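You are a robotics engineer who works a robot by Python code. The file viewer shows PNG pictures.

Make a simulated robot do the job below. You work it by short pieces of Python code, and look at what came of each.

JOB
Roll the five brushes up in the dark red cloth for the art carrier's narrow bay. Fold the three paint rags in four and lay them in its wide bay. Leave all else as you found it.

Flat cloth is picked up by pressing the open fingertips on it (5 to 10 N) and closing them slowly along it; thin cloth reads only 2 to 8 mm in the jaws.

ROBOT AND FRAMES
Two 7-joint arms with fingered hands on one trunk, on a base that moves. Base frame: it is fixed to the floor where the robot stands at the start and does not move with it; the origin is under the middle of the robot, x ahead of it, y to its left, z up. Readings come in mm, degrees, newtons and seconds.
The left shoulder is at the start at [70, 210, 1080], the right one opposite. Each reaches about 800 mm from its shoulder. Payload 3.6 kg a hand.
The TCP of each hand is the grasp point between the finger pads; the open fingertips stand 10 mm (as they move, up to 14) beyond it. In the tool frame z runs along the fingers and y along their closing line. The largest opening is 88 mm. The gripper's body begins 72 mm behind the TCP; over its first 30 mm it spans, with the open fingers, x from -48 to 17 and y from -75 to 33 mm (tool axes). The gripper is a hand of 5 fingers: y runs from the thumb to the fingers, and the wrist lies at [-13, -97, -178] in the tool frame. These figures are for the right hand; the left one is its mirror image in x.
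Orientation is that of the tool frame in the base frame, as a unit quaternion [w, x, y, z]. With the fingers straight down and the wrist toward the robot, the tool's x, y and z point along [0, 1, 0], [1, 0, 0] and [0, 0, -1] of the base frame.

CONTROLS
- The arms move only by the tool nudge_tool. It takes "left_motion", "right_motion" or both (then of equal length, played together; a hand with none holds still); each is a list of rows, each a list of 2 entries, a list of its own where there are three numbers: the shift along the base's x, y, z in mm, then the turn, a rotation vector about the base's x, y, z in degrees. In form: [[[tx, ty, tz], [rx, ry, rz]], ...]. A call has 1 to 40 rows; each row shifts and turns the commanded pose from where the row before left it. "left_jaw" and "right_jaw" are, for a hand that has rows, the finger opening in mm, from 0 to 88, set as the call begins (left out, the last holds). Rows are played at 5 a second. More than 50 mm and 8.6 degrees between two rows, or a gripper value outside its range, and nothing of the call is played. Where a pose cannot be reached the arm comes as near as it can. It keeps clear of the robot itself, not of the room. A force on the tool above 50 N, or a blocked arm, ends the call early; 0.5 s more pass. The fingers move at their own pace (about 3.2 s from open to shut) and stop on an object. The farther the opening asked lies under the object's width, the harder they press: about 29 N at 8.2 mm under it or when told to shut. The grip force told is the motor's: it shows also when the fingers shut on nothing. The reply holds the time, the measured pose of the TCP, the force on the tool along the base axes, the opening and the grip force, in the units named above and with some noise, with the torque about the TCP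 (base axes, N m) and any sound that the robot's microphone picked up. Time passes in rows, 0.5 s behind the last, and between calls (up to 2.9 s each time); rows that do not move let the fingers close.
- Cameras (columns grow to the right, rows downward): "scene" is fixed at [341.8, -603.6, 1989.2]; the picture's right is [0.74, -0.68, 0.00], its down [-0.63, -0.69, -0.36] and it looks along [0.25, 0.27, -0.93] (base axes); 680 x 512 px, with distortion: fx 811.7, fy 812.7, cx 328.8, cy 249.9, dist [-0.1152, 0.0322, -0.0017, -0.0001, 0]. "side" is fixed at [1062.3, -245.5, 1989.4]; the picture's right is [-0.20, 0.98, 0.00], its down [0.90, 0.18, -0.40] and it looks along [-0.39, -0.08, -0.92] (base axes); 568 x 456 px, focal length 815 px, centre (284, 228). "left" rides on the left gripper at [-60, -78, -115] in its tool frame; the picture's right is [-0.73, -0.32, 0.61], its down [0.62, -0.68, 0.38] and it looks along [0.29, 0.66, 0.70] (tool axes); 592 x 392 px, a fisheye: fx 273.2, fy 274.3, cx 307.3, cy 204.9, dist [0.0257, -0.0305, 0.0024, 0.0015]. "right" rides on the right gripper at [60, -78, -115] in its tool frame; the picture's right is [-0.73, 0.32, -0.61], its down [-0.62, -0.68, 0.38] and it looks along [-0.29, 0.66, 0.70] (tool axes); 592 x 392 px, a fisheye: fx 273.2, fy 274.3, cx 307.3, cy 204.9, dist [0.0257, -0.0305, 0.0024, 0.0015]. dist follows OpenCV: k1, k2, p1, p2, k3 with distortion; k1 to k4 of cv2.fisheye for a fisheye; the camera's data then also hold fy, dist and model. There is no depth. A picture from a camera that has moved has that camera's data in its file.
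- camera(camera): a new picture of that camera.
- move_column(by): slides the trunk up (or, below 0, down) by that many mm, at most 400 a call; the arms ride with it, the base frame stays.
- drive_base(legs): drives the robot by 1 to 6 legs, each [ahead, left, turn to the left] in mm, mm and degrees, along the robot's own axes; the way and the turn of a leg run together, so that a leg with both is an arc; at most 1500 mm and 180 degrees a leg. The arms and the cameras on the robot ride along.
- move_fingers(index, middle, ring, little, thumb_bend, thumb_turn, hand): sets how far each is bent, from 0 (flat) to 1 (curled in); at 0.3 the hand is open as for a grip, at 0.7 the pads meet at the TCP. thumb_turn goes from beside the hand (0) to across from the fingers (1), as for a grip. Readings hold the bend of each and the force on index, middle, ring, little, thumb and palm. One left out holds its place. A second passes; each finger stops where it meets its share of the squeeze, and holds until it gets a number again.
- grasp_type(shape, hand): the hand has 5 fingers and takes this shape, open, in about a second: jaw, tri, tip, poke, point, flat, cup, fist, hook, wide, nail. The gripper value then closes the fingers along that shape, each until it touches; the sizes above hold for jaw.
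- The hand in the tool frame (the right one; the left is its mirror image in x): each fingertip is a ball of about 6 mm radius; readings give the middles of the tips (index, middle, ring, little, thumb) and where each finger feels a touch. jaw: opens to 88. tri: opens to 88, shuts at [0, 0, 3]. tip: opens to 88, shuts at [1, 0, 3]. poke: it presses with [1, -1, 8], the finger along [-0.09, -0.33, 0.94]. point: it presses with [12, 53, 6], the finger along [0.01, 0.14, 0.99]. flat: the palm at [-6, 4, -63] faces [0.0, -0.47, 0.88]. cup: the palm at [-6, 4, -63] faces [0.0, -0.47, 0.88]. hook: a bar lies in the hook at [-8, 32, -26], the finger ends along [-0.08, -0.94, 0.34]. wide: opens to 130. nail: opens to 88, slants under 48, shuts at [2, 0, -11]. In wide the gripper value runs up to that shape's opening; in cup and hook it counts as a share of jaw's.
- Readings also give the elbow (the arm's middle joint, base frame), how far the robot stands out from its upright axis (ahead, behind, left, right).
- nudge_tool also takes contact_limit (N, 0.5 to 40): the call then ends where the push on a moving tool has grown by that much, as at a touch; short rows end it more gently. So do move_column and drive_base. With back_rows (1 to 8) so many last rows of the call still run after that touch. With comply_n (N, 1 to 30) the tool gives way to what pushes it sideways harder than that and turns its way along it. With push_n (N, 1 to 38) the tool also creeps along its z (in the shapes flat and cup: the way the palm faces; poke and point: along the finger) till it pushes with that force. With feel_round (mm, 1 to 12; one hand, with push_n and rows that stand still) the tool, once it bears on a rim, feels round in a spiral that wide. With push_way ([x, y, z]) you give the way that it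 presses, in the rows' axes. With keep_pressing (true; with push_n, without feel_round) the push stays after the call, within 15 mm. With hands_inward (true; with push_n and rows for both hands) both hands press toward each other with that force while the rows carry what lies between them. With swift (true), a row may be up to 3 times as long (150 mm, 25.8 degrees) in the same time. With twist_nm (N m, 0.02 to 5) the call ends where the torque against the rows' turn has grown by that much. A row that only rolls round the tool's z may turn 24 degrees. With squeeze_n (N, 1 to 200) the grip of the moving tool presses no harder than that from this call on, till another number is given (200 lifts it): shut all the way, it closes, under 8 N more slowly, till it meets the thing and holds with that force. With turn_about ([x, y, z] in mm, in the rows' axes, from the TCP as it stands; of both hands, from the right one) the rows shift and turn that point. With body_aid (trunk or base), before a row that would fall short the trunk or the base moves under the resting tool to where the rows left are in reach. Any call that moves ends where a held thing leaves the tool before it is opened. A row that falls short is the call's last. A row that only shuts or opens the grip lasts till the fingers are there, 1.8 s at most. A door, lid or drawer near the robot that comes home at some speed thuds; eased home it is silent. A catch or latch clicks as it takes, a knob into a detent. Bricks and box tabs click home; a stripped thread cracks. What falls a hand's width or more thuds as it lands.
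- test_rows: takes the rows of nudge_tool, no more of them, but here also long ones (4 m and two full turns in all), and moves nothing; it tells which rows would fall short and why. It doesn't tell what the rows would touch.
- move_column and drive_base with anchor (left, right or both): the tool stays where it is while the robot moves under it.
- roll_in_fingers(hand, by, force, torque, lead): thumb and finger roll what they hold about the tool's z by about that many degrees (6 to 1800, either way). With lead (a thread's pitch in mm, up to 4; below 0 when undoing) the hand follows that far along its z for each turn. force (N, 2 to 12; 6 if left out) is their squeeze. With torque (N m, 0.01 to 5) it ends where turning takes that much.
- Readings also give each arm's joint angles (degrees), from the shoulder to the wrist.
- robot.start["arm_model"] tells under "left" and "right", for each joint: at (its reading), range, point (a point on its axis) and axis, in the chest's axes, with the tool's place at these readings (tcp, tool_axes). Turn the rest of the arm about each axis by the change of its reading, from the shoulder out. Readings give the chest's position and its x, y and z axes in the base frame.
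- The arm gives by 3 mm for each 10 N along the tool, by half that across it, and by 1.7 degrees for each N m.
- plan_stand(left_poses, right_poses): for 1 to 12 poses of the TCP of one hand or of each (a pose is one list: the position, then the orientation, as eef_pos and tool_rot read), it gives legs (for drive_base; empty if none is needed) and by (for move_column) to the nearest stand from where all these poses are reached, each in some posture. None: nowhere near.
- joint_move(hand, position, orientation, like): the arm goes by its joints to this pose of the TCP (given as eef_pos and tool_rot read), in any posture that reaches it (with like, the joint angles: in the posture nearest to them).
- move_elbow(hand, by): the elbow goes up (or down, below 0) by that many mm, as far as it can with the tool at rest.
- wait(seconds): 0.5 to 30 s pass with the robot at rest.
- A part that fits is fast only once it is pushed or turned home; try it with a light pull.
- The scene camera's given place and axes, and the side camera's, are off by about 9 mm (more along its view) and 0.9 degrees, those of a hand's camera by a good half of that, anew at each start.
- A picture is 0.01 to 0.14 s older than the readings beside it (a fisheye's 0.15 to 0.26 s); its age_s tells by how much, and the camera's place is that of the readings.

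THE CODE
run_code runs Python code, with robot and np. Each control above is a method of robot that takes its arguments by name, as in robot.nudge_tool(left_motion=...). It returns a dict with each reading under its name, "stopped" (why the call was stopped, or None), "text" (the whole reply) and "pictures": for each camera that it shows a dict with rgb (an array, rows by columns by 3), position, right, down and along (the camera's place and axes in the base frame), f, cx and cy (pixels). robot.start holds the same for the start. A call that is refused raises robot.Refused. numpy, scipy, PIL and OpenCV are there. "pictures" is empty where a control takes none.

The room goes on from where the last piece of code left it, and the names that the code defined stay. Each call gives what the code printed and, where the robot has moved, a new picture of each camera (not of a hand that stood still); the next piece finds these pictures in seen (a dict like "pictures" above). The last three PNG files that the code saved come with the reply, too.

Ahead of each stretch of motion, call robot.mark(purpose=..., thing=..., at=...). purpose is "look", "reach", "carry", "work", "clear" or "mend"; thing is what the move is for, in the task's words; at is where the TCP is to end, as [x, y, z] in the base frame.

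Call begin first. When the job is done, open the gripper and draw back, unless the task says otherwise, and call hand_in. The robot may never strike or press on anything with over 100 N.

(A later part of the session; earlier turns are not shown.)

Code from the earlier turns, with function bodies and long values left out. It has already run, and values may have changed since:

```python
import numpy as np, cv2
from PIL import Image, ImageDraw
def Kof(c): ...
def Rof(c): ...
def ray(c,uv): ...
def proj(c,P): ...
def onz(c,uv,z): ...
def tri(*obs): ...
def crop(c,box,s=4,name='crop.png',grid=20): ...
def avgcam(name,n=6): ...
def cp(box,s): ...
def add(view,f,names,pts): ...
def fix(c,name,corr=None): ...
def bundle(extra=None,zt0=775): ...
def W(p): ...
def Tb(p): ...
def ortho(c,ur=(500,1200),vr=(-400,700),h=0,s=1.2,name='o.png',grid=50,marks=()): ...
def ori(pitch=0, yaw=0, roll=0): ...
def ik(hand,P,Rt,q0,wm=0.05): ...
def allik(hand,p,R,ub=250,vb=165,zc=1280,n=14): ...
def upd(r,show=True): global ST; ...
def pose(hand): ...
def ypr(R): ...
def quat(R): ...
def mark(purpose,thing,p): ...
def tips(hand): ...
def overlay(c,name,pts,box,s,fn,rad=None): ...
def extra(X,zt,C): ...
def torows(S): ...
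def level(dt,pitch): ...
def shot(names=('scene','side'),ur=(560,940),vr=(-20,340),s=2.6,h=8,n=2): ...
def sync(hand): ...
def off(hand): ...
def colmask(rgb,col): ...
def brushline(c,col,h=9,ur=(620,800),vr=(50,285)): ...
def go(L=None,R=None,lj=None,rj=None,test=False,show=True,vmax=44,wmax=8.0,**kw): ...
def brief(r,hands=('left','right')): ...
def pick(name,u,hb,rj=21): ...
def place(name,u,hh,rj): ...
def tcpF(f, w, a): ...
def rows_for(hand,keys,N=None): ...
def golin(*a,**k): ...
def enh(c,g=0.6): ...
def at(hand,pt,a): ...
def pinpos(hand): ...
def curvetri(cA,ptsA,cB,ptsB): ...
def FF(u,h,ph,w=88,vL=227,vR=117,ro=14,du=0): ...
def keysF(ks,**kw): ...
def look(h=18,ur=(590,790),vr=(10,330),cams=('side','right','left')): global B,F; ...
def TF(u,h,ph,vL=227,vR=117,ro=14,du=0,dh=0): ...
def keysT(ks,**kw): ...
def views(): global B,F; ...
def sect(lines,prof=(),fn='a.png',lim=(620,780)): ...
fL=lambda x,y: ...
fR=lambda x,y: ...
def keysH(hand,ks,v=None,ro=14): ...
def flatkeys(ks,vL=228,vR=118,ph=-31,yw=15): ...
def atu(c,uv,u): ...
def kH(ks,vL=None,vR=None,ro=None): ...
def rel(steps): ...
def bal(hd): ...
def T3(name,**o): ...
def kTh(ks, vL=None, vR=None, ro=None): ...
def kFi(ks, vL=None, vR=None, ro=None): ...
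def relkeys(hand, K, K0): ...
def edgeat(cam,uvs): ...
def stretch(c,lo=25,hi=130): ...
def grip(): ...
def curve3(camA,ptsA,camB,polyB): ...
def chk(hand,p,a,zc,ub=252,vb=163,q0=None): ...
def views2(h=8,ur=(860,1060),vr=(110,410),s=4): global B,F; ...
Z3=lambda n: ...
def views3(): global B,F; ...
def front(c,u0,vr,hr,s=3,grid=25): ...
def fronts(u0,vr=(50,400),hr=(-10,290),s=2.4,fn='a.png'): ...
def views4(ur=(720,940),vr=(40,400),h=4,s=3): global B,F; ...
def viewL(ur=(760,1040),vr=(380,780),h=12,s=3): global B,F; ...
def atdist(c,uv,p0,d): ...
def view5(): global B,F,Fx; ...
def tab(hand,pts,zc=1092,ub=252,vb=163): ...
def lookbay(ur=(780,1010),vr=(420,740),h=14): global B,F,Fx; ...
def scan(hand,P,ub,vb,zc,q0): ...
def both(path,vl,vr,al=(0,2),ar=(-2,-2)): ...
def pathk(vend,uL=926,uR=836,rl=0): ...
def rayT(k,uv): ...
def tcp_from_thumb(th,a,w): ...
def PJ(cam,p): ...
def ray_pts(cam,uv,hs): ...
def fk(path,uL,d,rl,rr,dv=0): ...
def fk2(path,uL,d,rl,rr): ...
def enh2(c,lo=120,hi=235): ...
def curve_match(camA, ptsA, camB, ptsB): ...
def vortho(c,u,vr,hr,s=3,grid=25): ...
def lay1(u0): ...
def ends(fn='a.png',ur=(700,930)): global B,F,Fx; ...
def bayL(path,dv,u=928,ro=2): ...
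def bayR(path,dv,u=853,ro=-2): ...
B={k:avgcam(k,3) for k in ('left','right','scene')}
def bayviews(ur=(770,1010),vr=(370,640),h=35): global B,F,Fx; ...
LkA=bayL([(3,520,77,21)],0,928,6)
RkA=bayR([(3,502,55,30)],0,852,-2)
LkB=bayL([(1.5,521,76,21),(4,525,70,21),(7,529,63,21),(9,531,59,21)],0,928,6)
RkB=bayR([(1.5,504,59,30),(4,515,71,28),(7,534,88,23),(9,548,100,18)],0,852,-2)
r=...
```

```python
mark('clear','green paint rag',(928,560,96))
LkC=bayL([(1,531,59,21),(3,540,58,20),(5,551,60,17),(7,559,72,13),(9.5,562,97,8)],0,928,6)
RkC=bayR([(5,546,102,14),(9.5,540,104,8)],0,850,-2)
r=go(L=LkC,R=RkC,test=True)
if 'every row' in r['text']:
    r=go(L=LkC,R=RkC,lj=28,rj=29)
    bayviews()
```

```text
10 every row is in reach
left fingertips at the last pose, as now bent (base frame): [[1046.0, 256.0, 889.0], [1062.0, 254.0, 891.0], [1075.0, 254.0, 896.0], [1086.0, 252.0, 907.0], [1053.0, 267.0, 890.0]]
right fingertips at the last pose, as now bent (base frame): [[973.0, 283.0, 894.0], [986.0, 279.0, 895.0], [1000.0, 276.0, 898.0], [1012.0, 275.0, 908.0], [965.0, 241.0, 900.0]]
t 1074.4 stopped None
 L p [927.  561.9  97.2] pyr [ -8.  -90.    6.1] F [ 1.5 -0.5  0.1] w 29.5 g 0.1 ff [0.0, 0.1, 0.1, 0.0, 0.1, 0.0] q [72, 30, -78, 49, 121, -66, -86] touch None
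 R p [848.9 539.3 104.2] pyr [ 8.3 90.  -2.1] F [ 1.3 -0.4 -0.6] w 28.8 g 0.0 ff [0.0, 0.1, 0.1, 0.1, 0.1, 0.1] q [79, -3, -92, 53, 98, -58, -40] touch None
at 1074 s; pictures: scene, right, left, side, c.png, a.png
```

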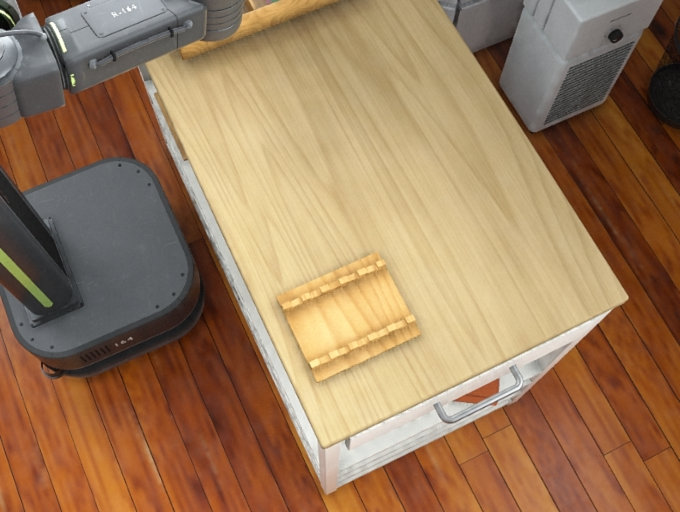

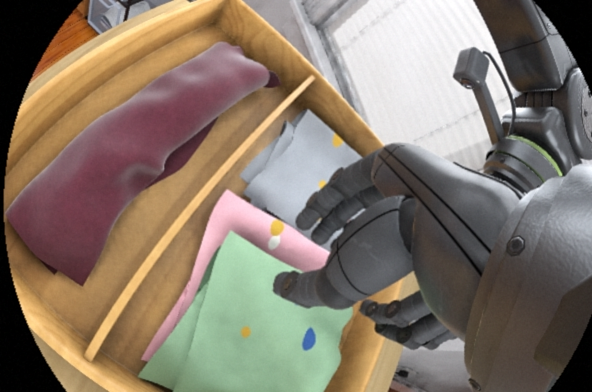

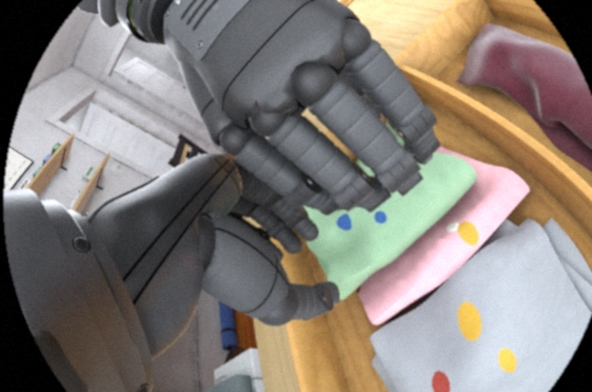

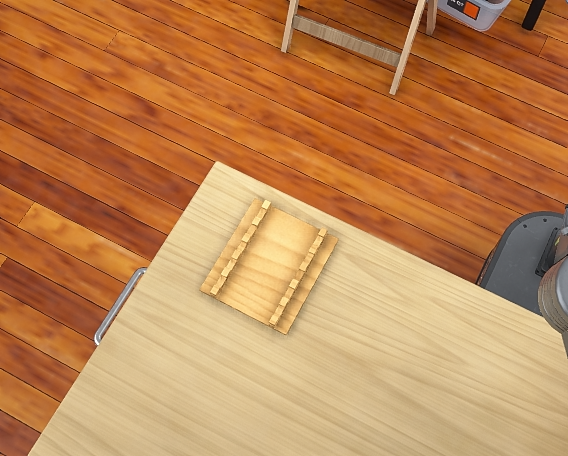

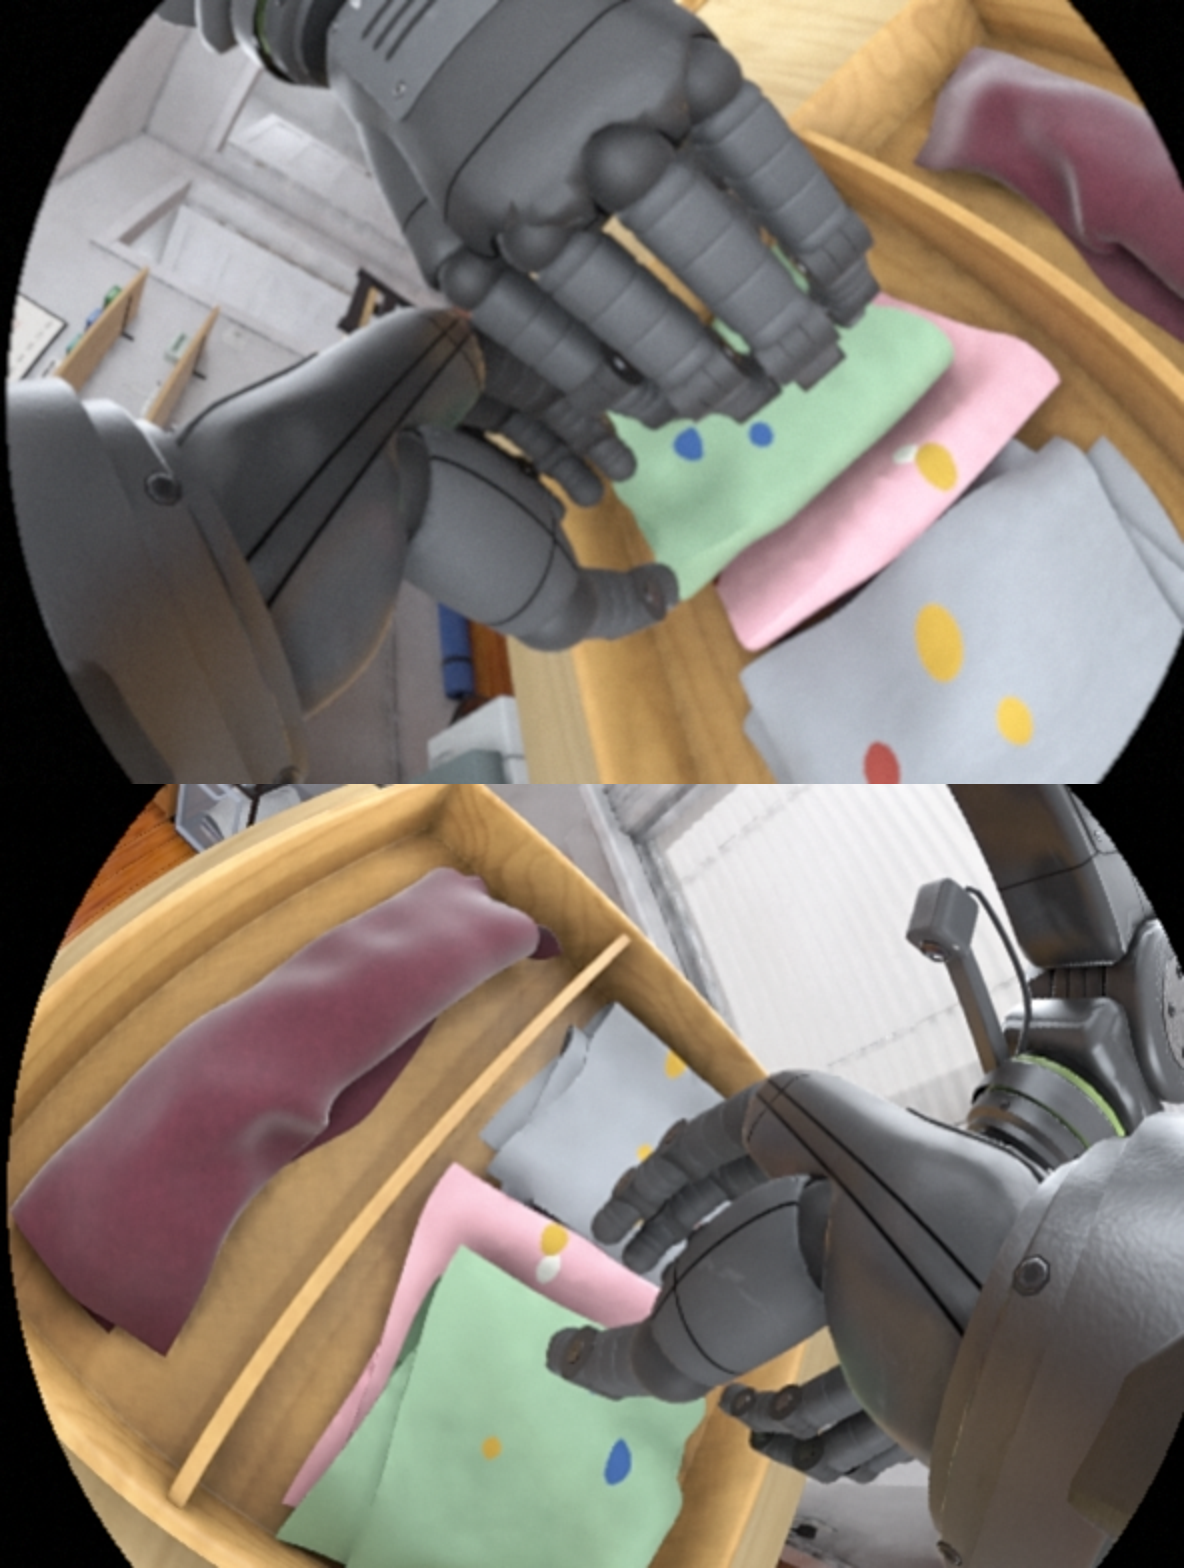

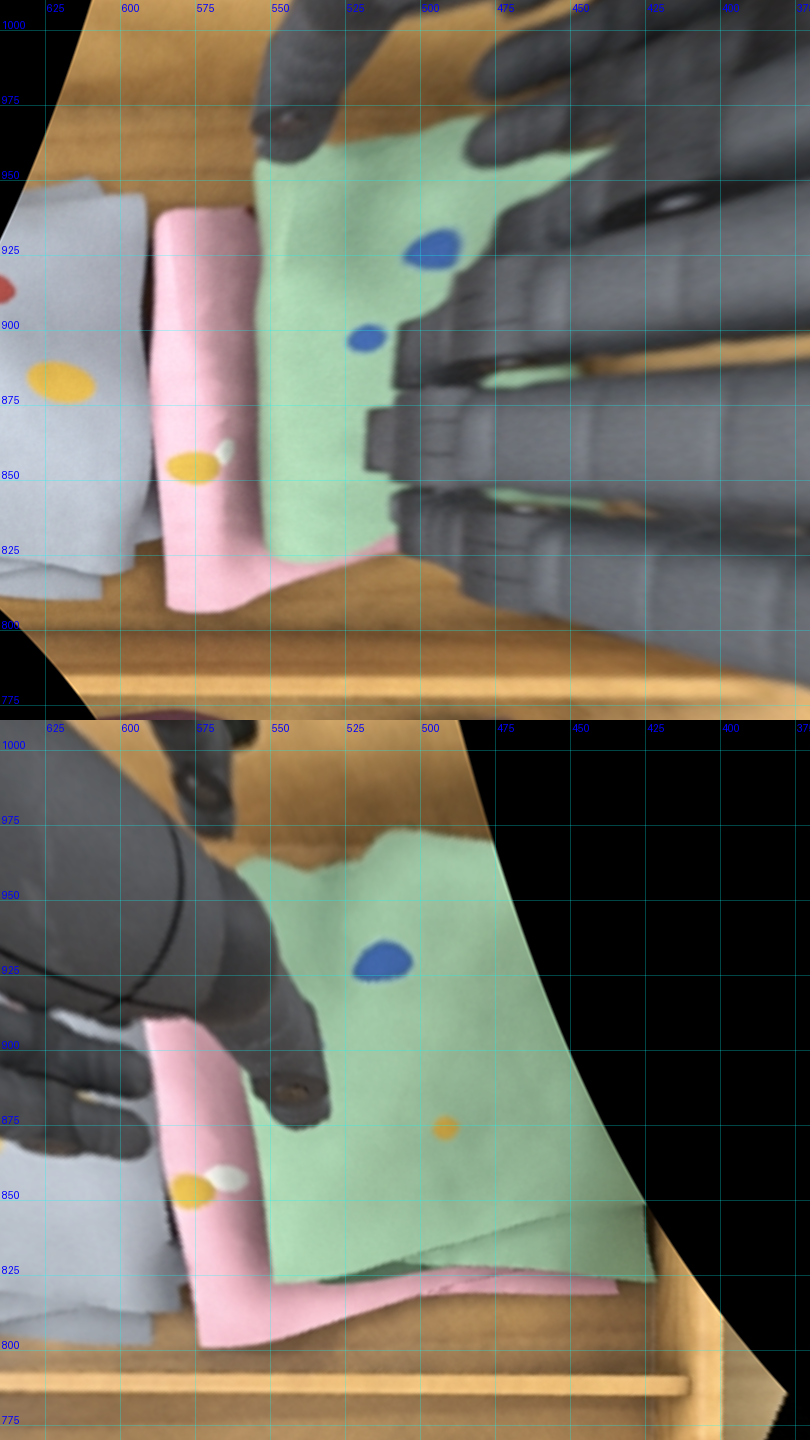

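```python
T3('big blue',left=(344,221.5),right=(309,338.5))
T3('pink yellow',left=(468,233),right=(277,227.5))
curve_match('left',[(455,155),(470,162),(476,173)],'right',[(231,231),(222,243),(214,258),(208,275),(200,295)]);
crop(enh2(B['right'],40,220),(130,200,370,392),5,'b.png',20)
crop(enh2(B['left'],40,220),(290,130,540,340),5,'c.png',20)
```

```text
big blue [916.2 510.2  52. ] [0.6, 0.6]
pink yellow [851.2 576.2  37.1] [0.5, 0.5]
(455, 155) [822. 524.  37.] 0.4
(470, 162) [820. 542.  43.] 0.7
(476, 173) [821. 547.  35.] 0.0
at 1074 s; pictures: b.png, c.png
```

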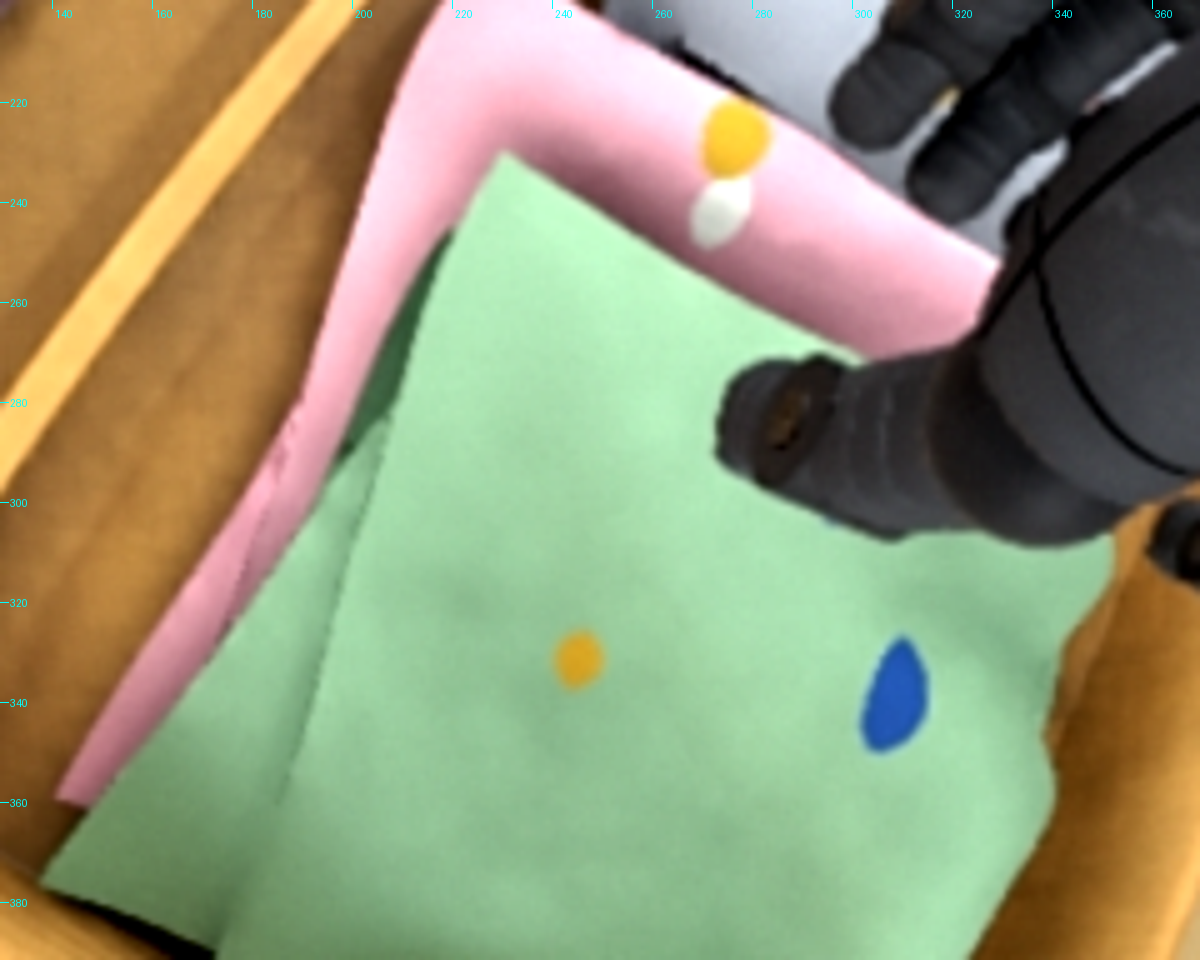

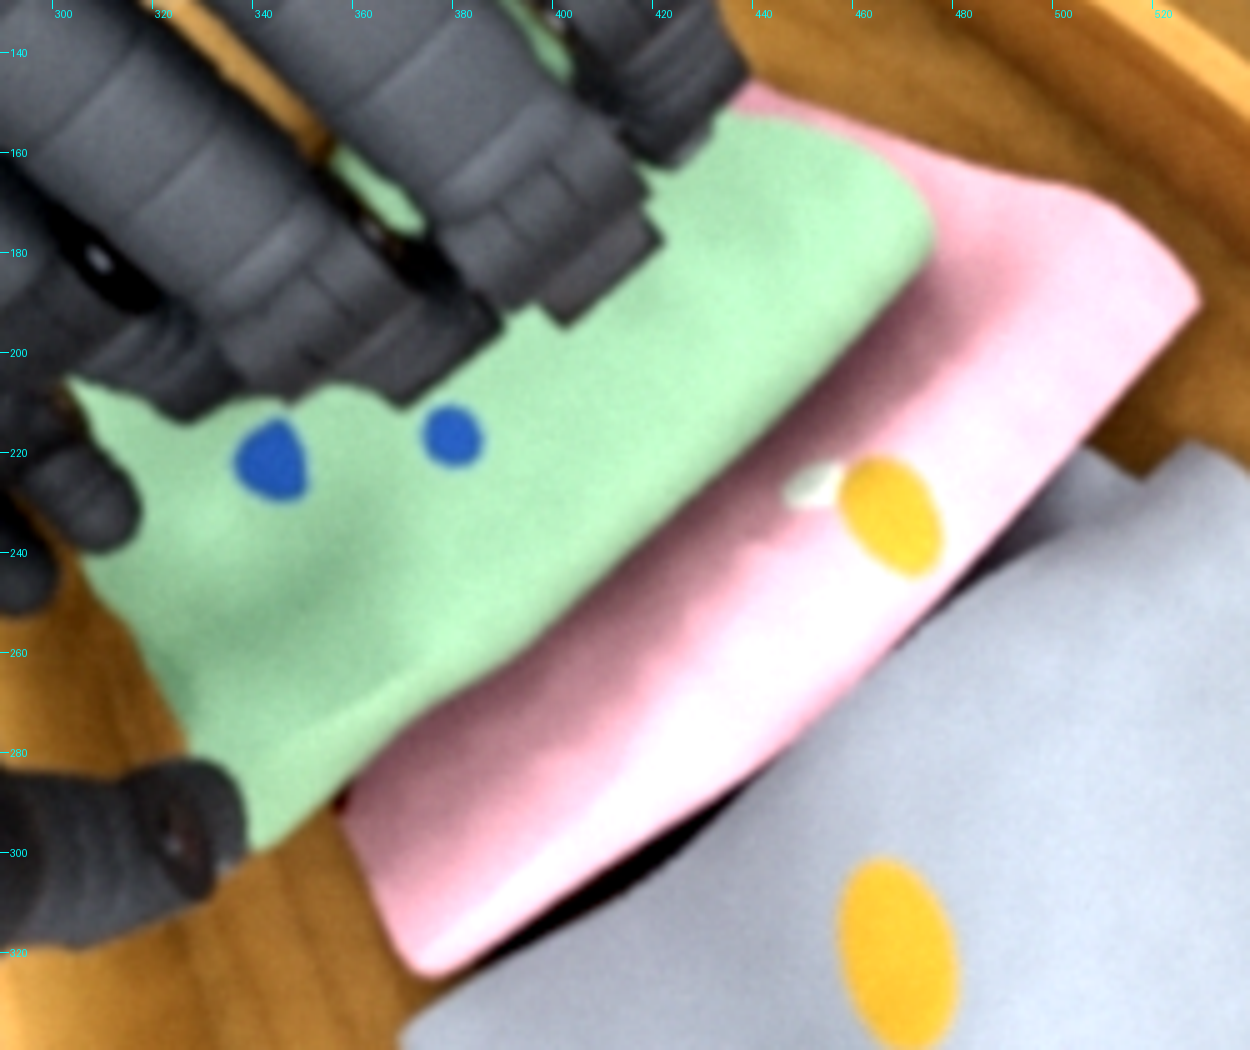

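```python
mark('clear','art carrier',(800,650,170))
Lk=[(3,(922,572,132),(-4,-80,4)),(8,(885,605,162),(0,-48,2)),(13,(830,640,170),(0,-16,0)),(16,(800,650,170),(0,-6,0))]
Rk=[(3,(835,520,135),(5,78,-1)),(8,(805,465,162),(0,46,0)),(13,(790,415,168),(0,16,0)),(16,(785,400,168),(0,6,0))]
r=go(L=Lk,R=Rk,test=True)
if 'every row' in r['text']:
    r=go(L=Lk,R=Rk,lj=45,rj=45)
    bayviews((640,1010),(380,770),30)
```

```text
16 every row is in reach
left fingertips at the last pose, as now bent (base frame): [[973.0, 370.0, 963.0], [978.0, 383.0, 963.0], [984.0, 396.0, 966.0], [991.0, 407.0, 976.0], [937.0, 391.0, 964.0]]
right fingertips at the last pose, as now bent (base frame): [[890.0, 149.0, 961.0], [886.0, 135.0, 961.0], [884.0, 121.0, 964.0], [884.0, 109.0, 975.0], [846.0, 152.0, 961.0]]
t 1078.6 stopped None
 L p [798.3 649.6 170.6] pyr [ 0.2 -5.9 -0.1] F [ 1.3 -0.2  0.8] w 44.2 g 0.0 ff [0.1, 0.0, 0.1, 0.1, 0.0, 0.0] q [90, 67, -99, 122, 54, -60, 60] touch None
 R p [784.  399.2 168.4] pyr [ 0.2  5.9 -0. ] F [ 0.6 -0.1 -0.2] w 43.7 g 0.0 ff [0.0, 0.0, 0.0, 0.0, 0.1, 0.1] q [98, 25, -107, 116, 52, -74, 95] touch None
at 1079 s; pictures: scene, right, left, side, c.png
```

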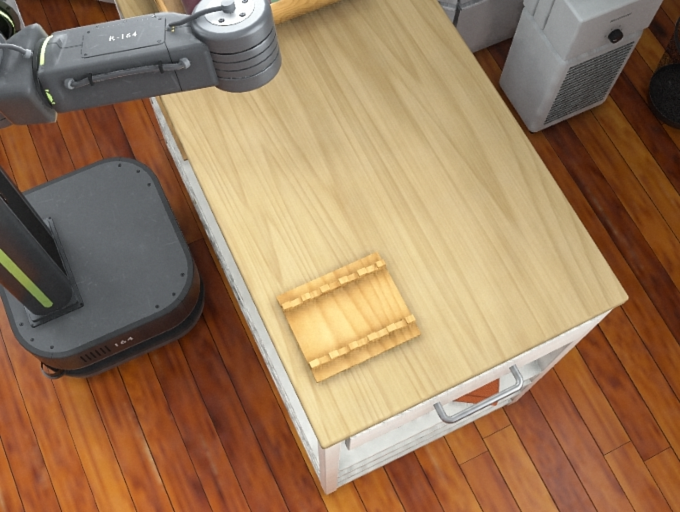

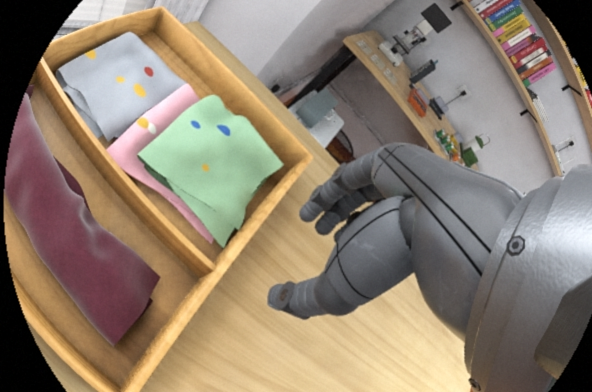

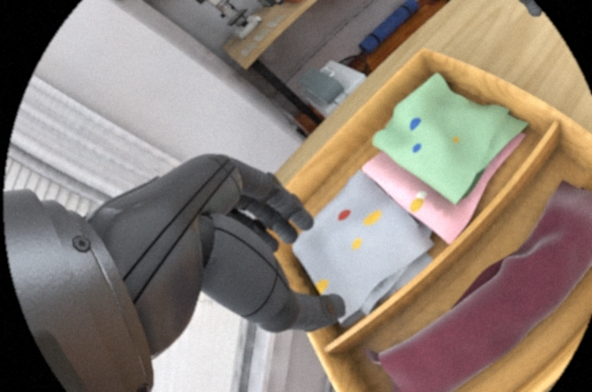

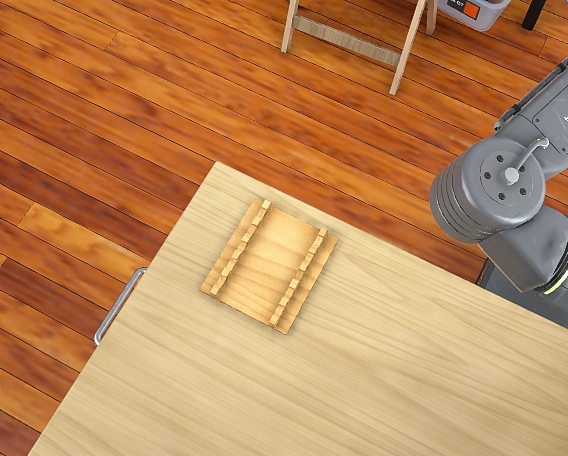

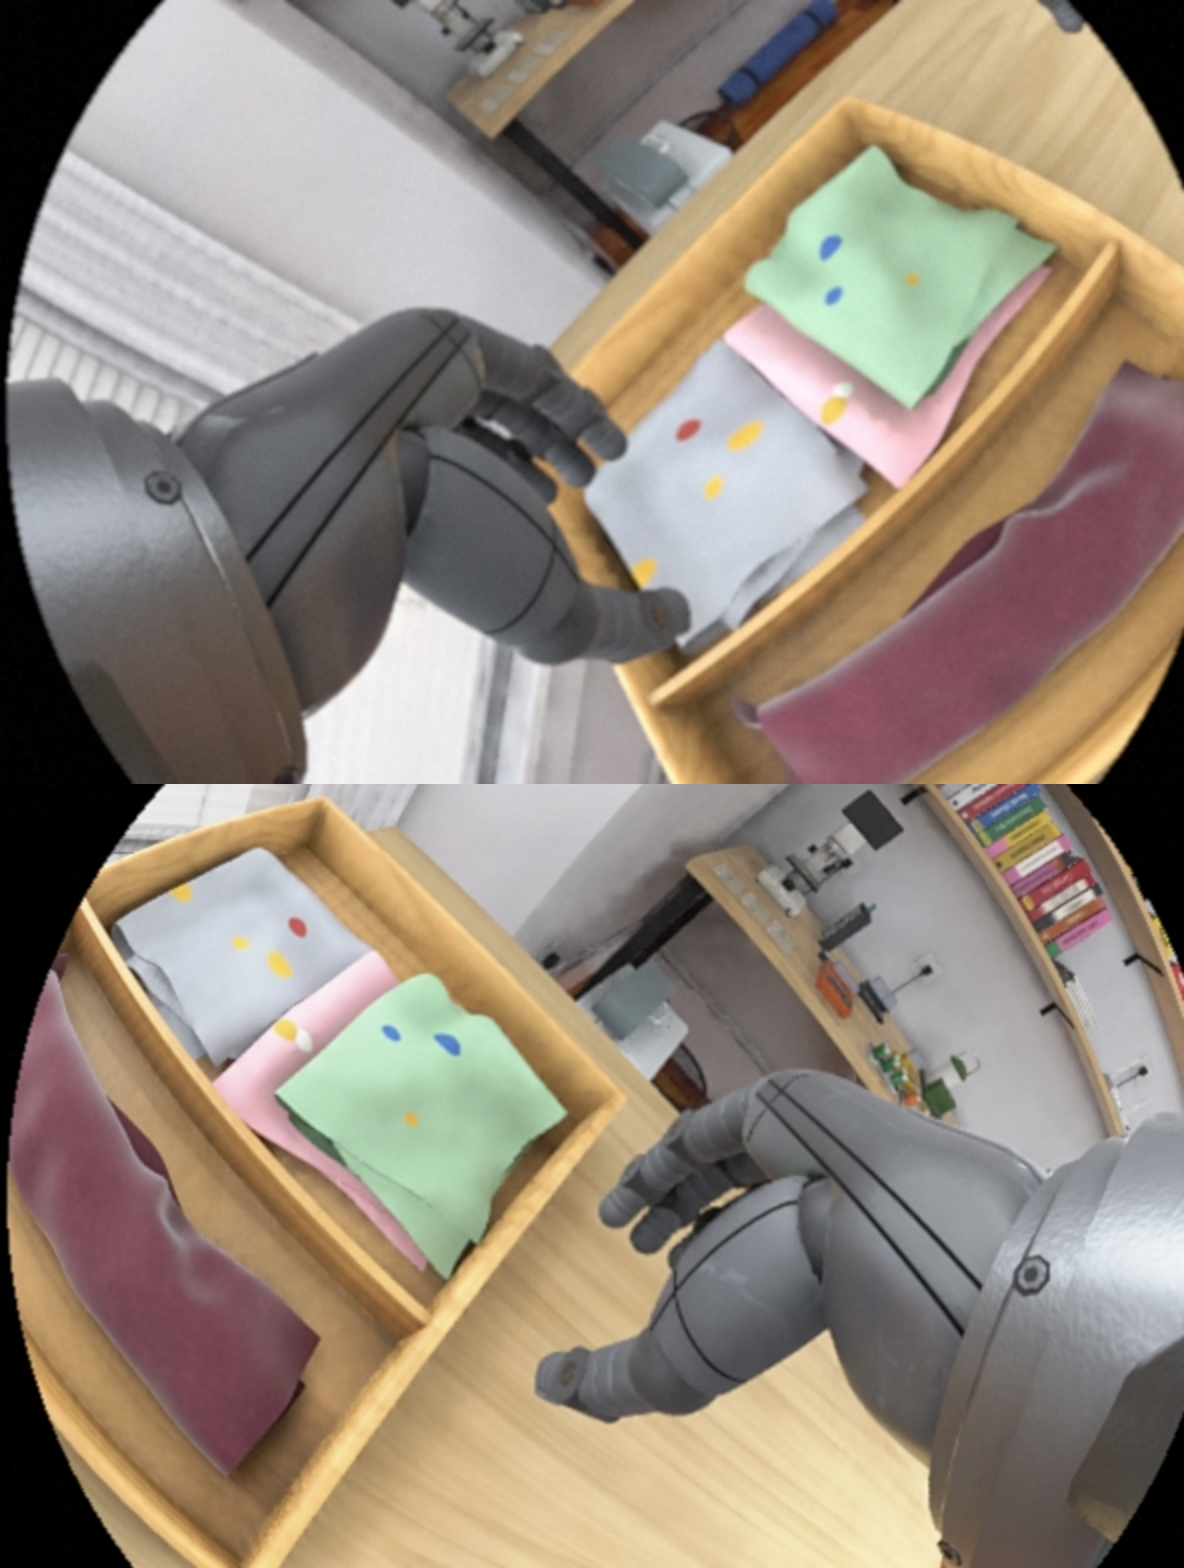

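```python
B={k:avgcam(k,5) for k in ('left','right','scene','side')}; F={k:fix(B[k],k) for k in B}; Fx=F
a=[ortho(F[k],(640,1010),(385,760),32,2.6,None,25) for k in ('left','right')]
im=Image.new('RGB',(a[0].width,a[0].height*2)); im.paste(a[0],(0,0)); im.paste(a[1],(0,a[0].height)); im.save('o1.png')
s0=robot.start['pictures']
im=Image.new('RGB',(1360,512+456)); im.paste(Image.fromarray(s0['scene']['rgb']),(0,0)); im.paste(Image.fromarray(B['scene']['rgb'].astype(np.uint8)),(680,0))
im.paste(Image.fromarray(s0['side']['rgb']),(0,512)); im.paste(Image.fromarray(B['side']['rgb'].astype(np.uint8)),(680,512)); im.save('o2.png')
crop(enh2(B['right'],30,235),(90,70,310,260),6,'o3.png',20)
T3('green far-right corner',left=(438,73),right=(283,164))
T3('green near-right inner corner',left=(529,123),right=(222,246))
T3('green near crease end',left=(456,204),right=(138,155))
T3('green yellow',left=(456,140),right=(205.5,167.5))
```

```text
green far-right corner [953.8 428.2  43.6] [0.4, 0.4]
green near-right inner corner [821.8 418.   23.6] [0.1, 0.1]
green near crease end [822.5 548.3  30.7] [0.2, 0.2]
green yellow [876.6 490.7  26.4] [0.0, 0.0]
at 1079 s; pictures: o1.png, o2.png, o3.png
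```

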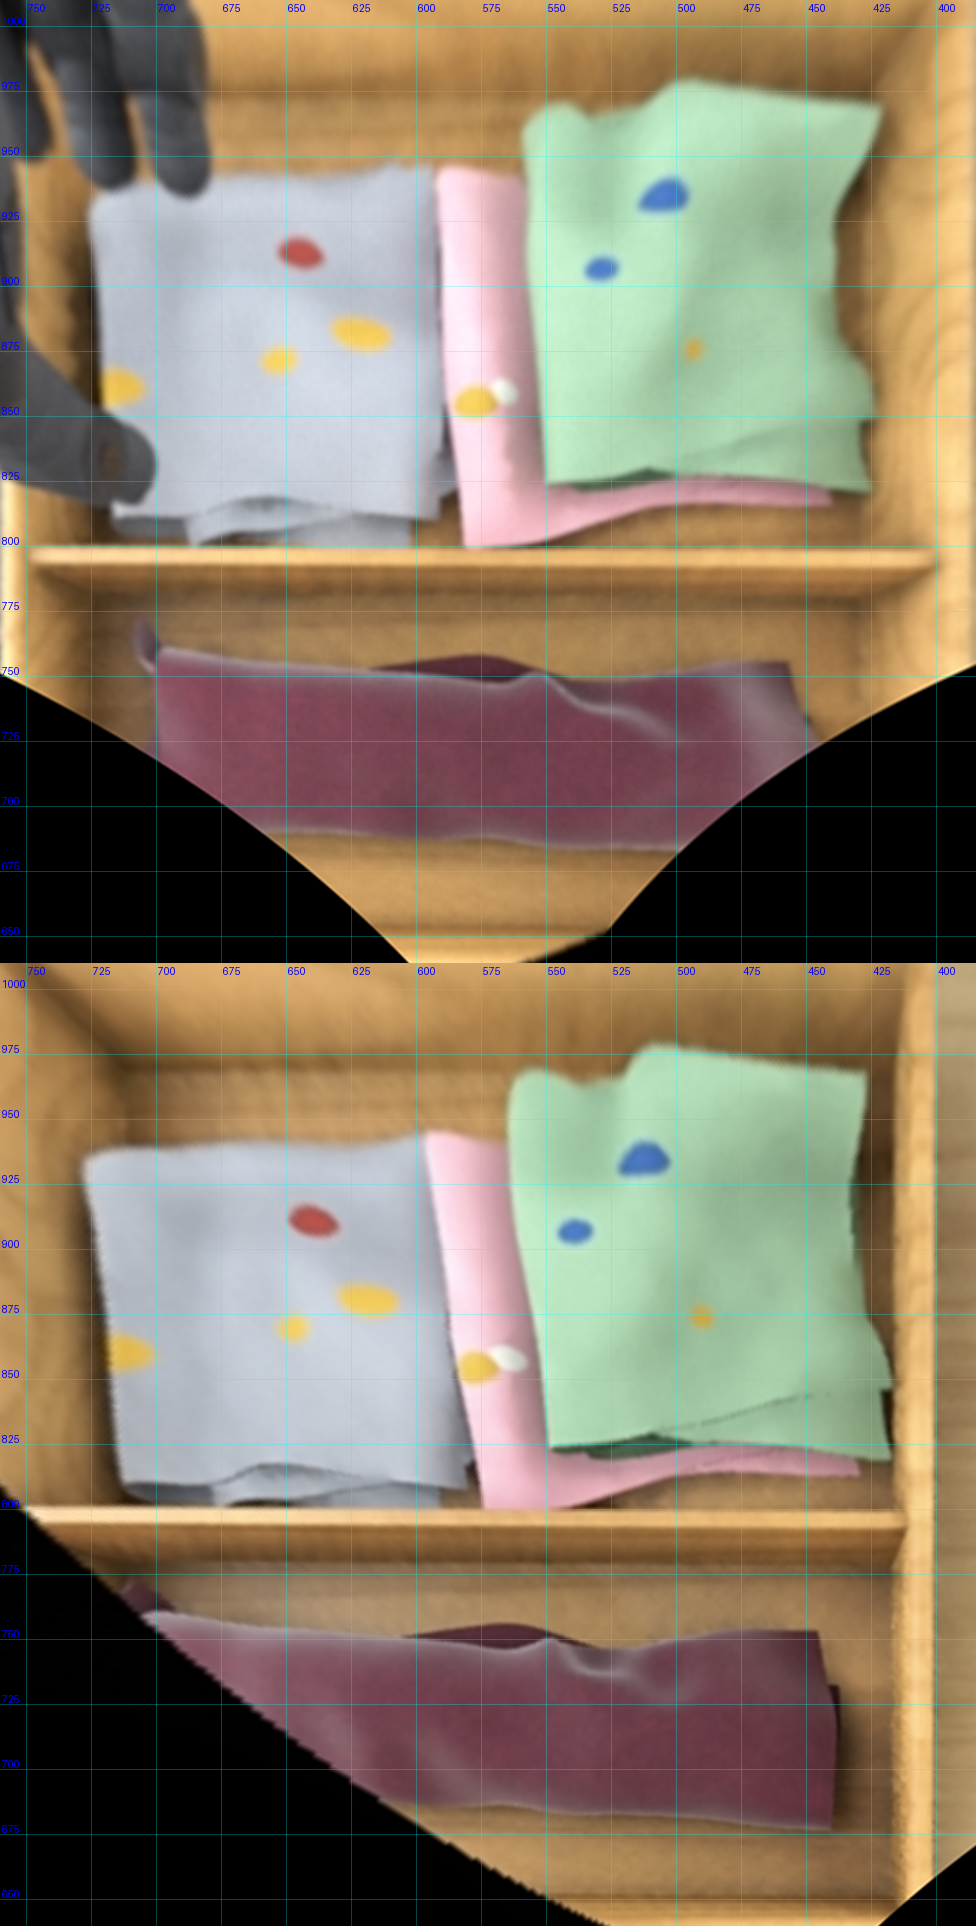

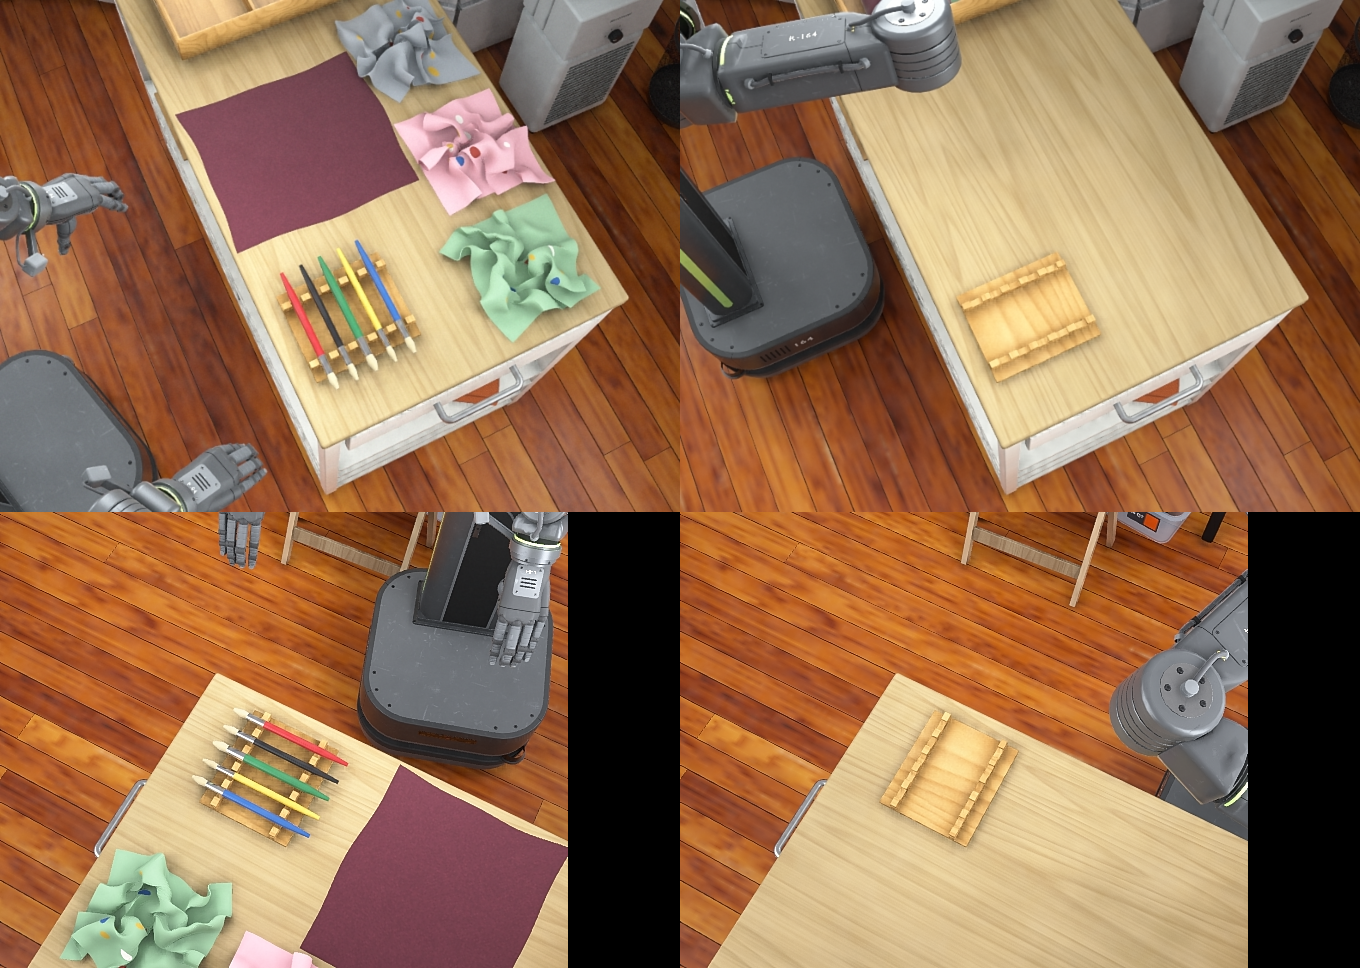

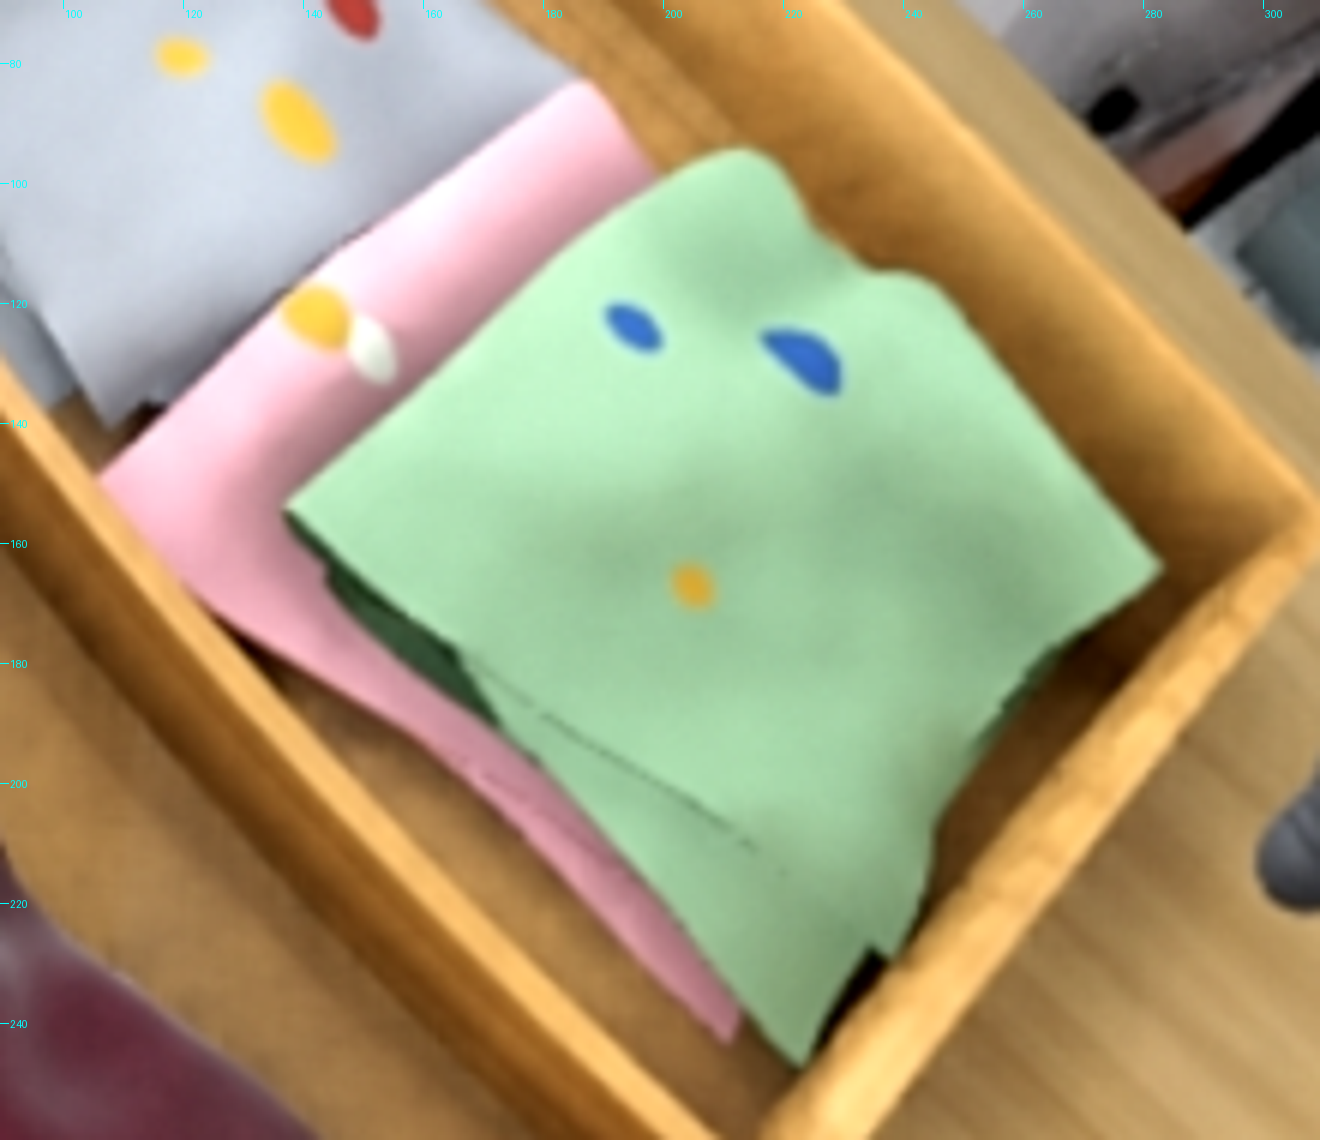

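```python
mark('clear','art carrier',(680,640,235))
Lk=[(3,(750,647,205),(0,-4,0)),(7,(680,640,235),(0,0,0))]
Rk=[(3,(745,375,203),(0,4,0)),(7,(680,335,235),(0,0,0))]
r=go(L=Lk,R=Rk,test=True)
if 'every row' in r['text']:
    r=go(L=Lk,R=Rk,lj=85,rj=85)
    bayviews((640,1010),(380,770),30)
```

```text
7 left hand would fall short: row 6, 7 (row 6: joint 4 at its end (1 is at the shoulder); short by 18.0 mm and 1.0 degrees; the last pose is in reach with the trunk moved by -100.0 mm; with body_aid the robot looks for a place from which the rows are in reach)
left fingertips at the last pose, as now bent (base frame): [[864.0, 395.0, 1028.0], [868.0, 409.0, 1028.0], [873.0, 422.0, 1031.0], [878.0, 434.0, 1041.0], [811.0, 417.0, 1029.0]]
right fingertips at the last pose, as now bent (base frame): [[777.0, 114.0, 1028.0], [773.0, 100.0, 1028.0], [769.0, 87.0, 1031.0], [768.0, 75.0, 1041.0], [721.0, 126.0, 1028.0]]
at 1079 s; pictures: scene, side
```

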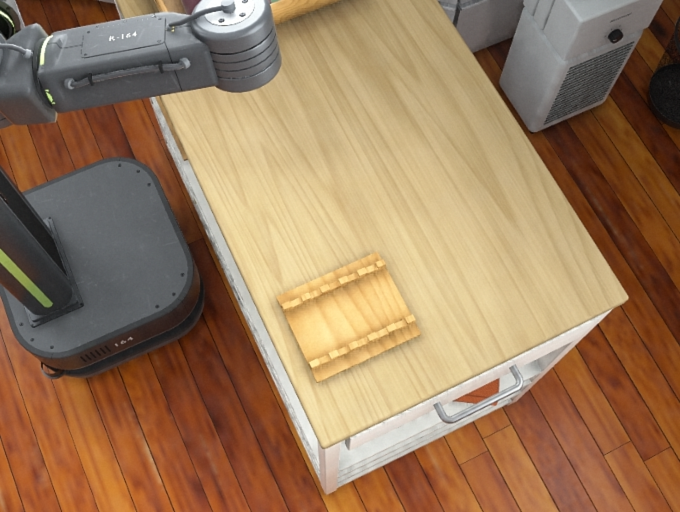

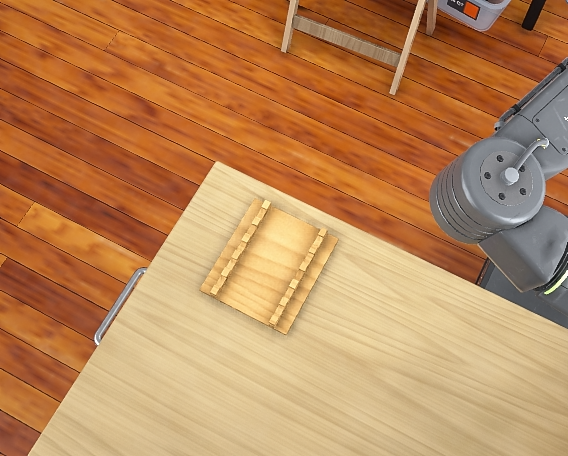

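```python
mark('clear','art carrier',(745,660,245))
Lk=[(3,(775,654,207),(-4,-4,0)),(7,(745,660,245),(-10,0,0))]
Rk=[(3,(762,375,205),(-4,4,0)),(7,(730,335,245),(-10,0,0))]
r=go(L=Lk,R=Rk,test=True)
if 'every row' in r['text']:
    r=go(L=Lk,R=Rk,lj=85,rj=85)
    bayviews((640,1010),(380,770),30)
```

```text
7 every row is in reach
left fingertips at the last pose, as now bent (base frame): [[932.0, 395.0, 1043.0], [936.0, 409.0, 1043.0], [941.0, 422.0, 1046.0], [944.0, 434.0, 1056.0], [880.0, 417.0, 1034.0]]
right fingertips at the last pose, as now bent (base frame): [[825.0, 99.0, 1043.0], [820.0, 85.0, 1043.0], [817.0, 72.0, 1046.0], [813.0, 60.0, 1057.0], [769.0, 111.0, 1033.0]]
t 1080.5 stopped None
 L p [743.7 659.9 245.3] pyr [-9.6  0.  -0.1] F [0.9 0.6 0.4] w 79.7 g 0.1 ff [0.0, 0.0, 0.0, 0.0, 0.0, 0.0] q [96, 79, -94, 141, 49, -70, 70] touch None
 R p [730.  334.4 245.7] pyr [-9.8  0.3 -0.3] F [ 0.5 -0.8  0.1] w 82.1 g 0.0 ff [0.1, 0.1, 0.0, 0.0, 0.1, 0.0] q [128, 30, -125, 139, 54, -72, 118] touch None
at 1080 s; pictures: scene, right, left, side, c.png
```

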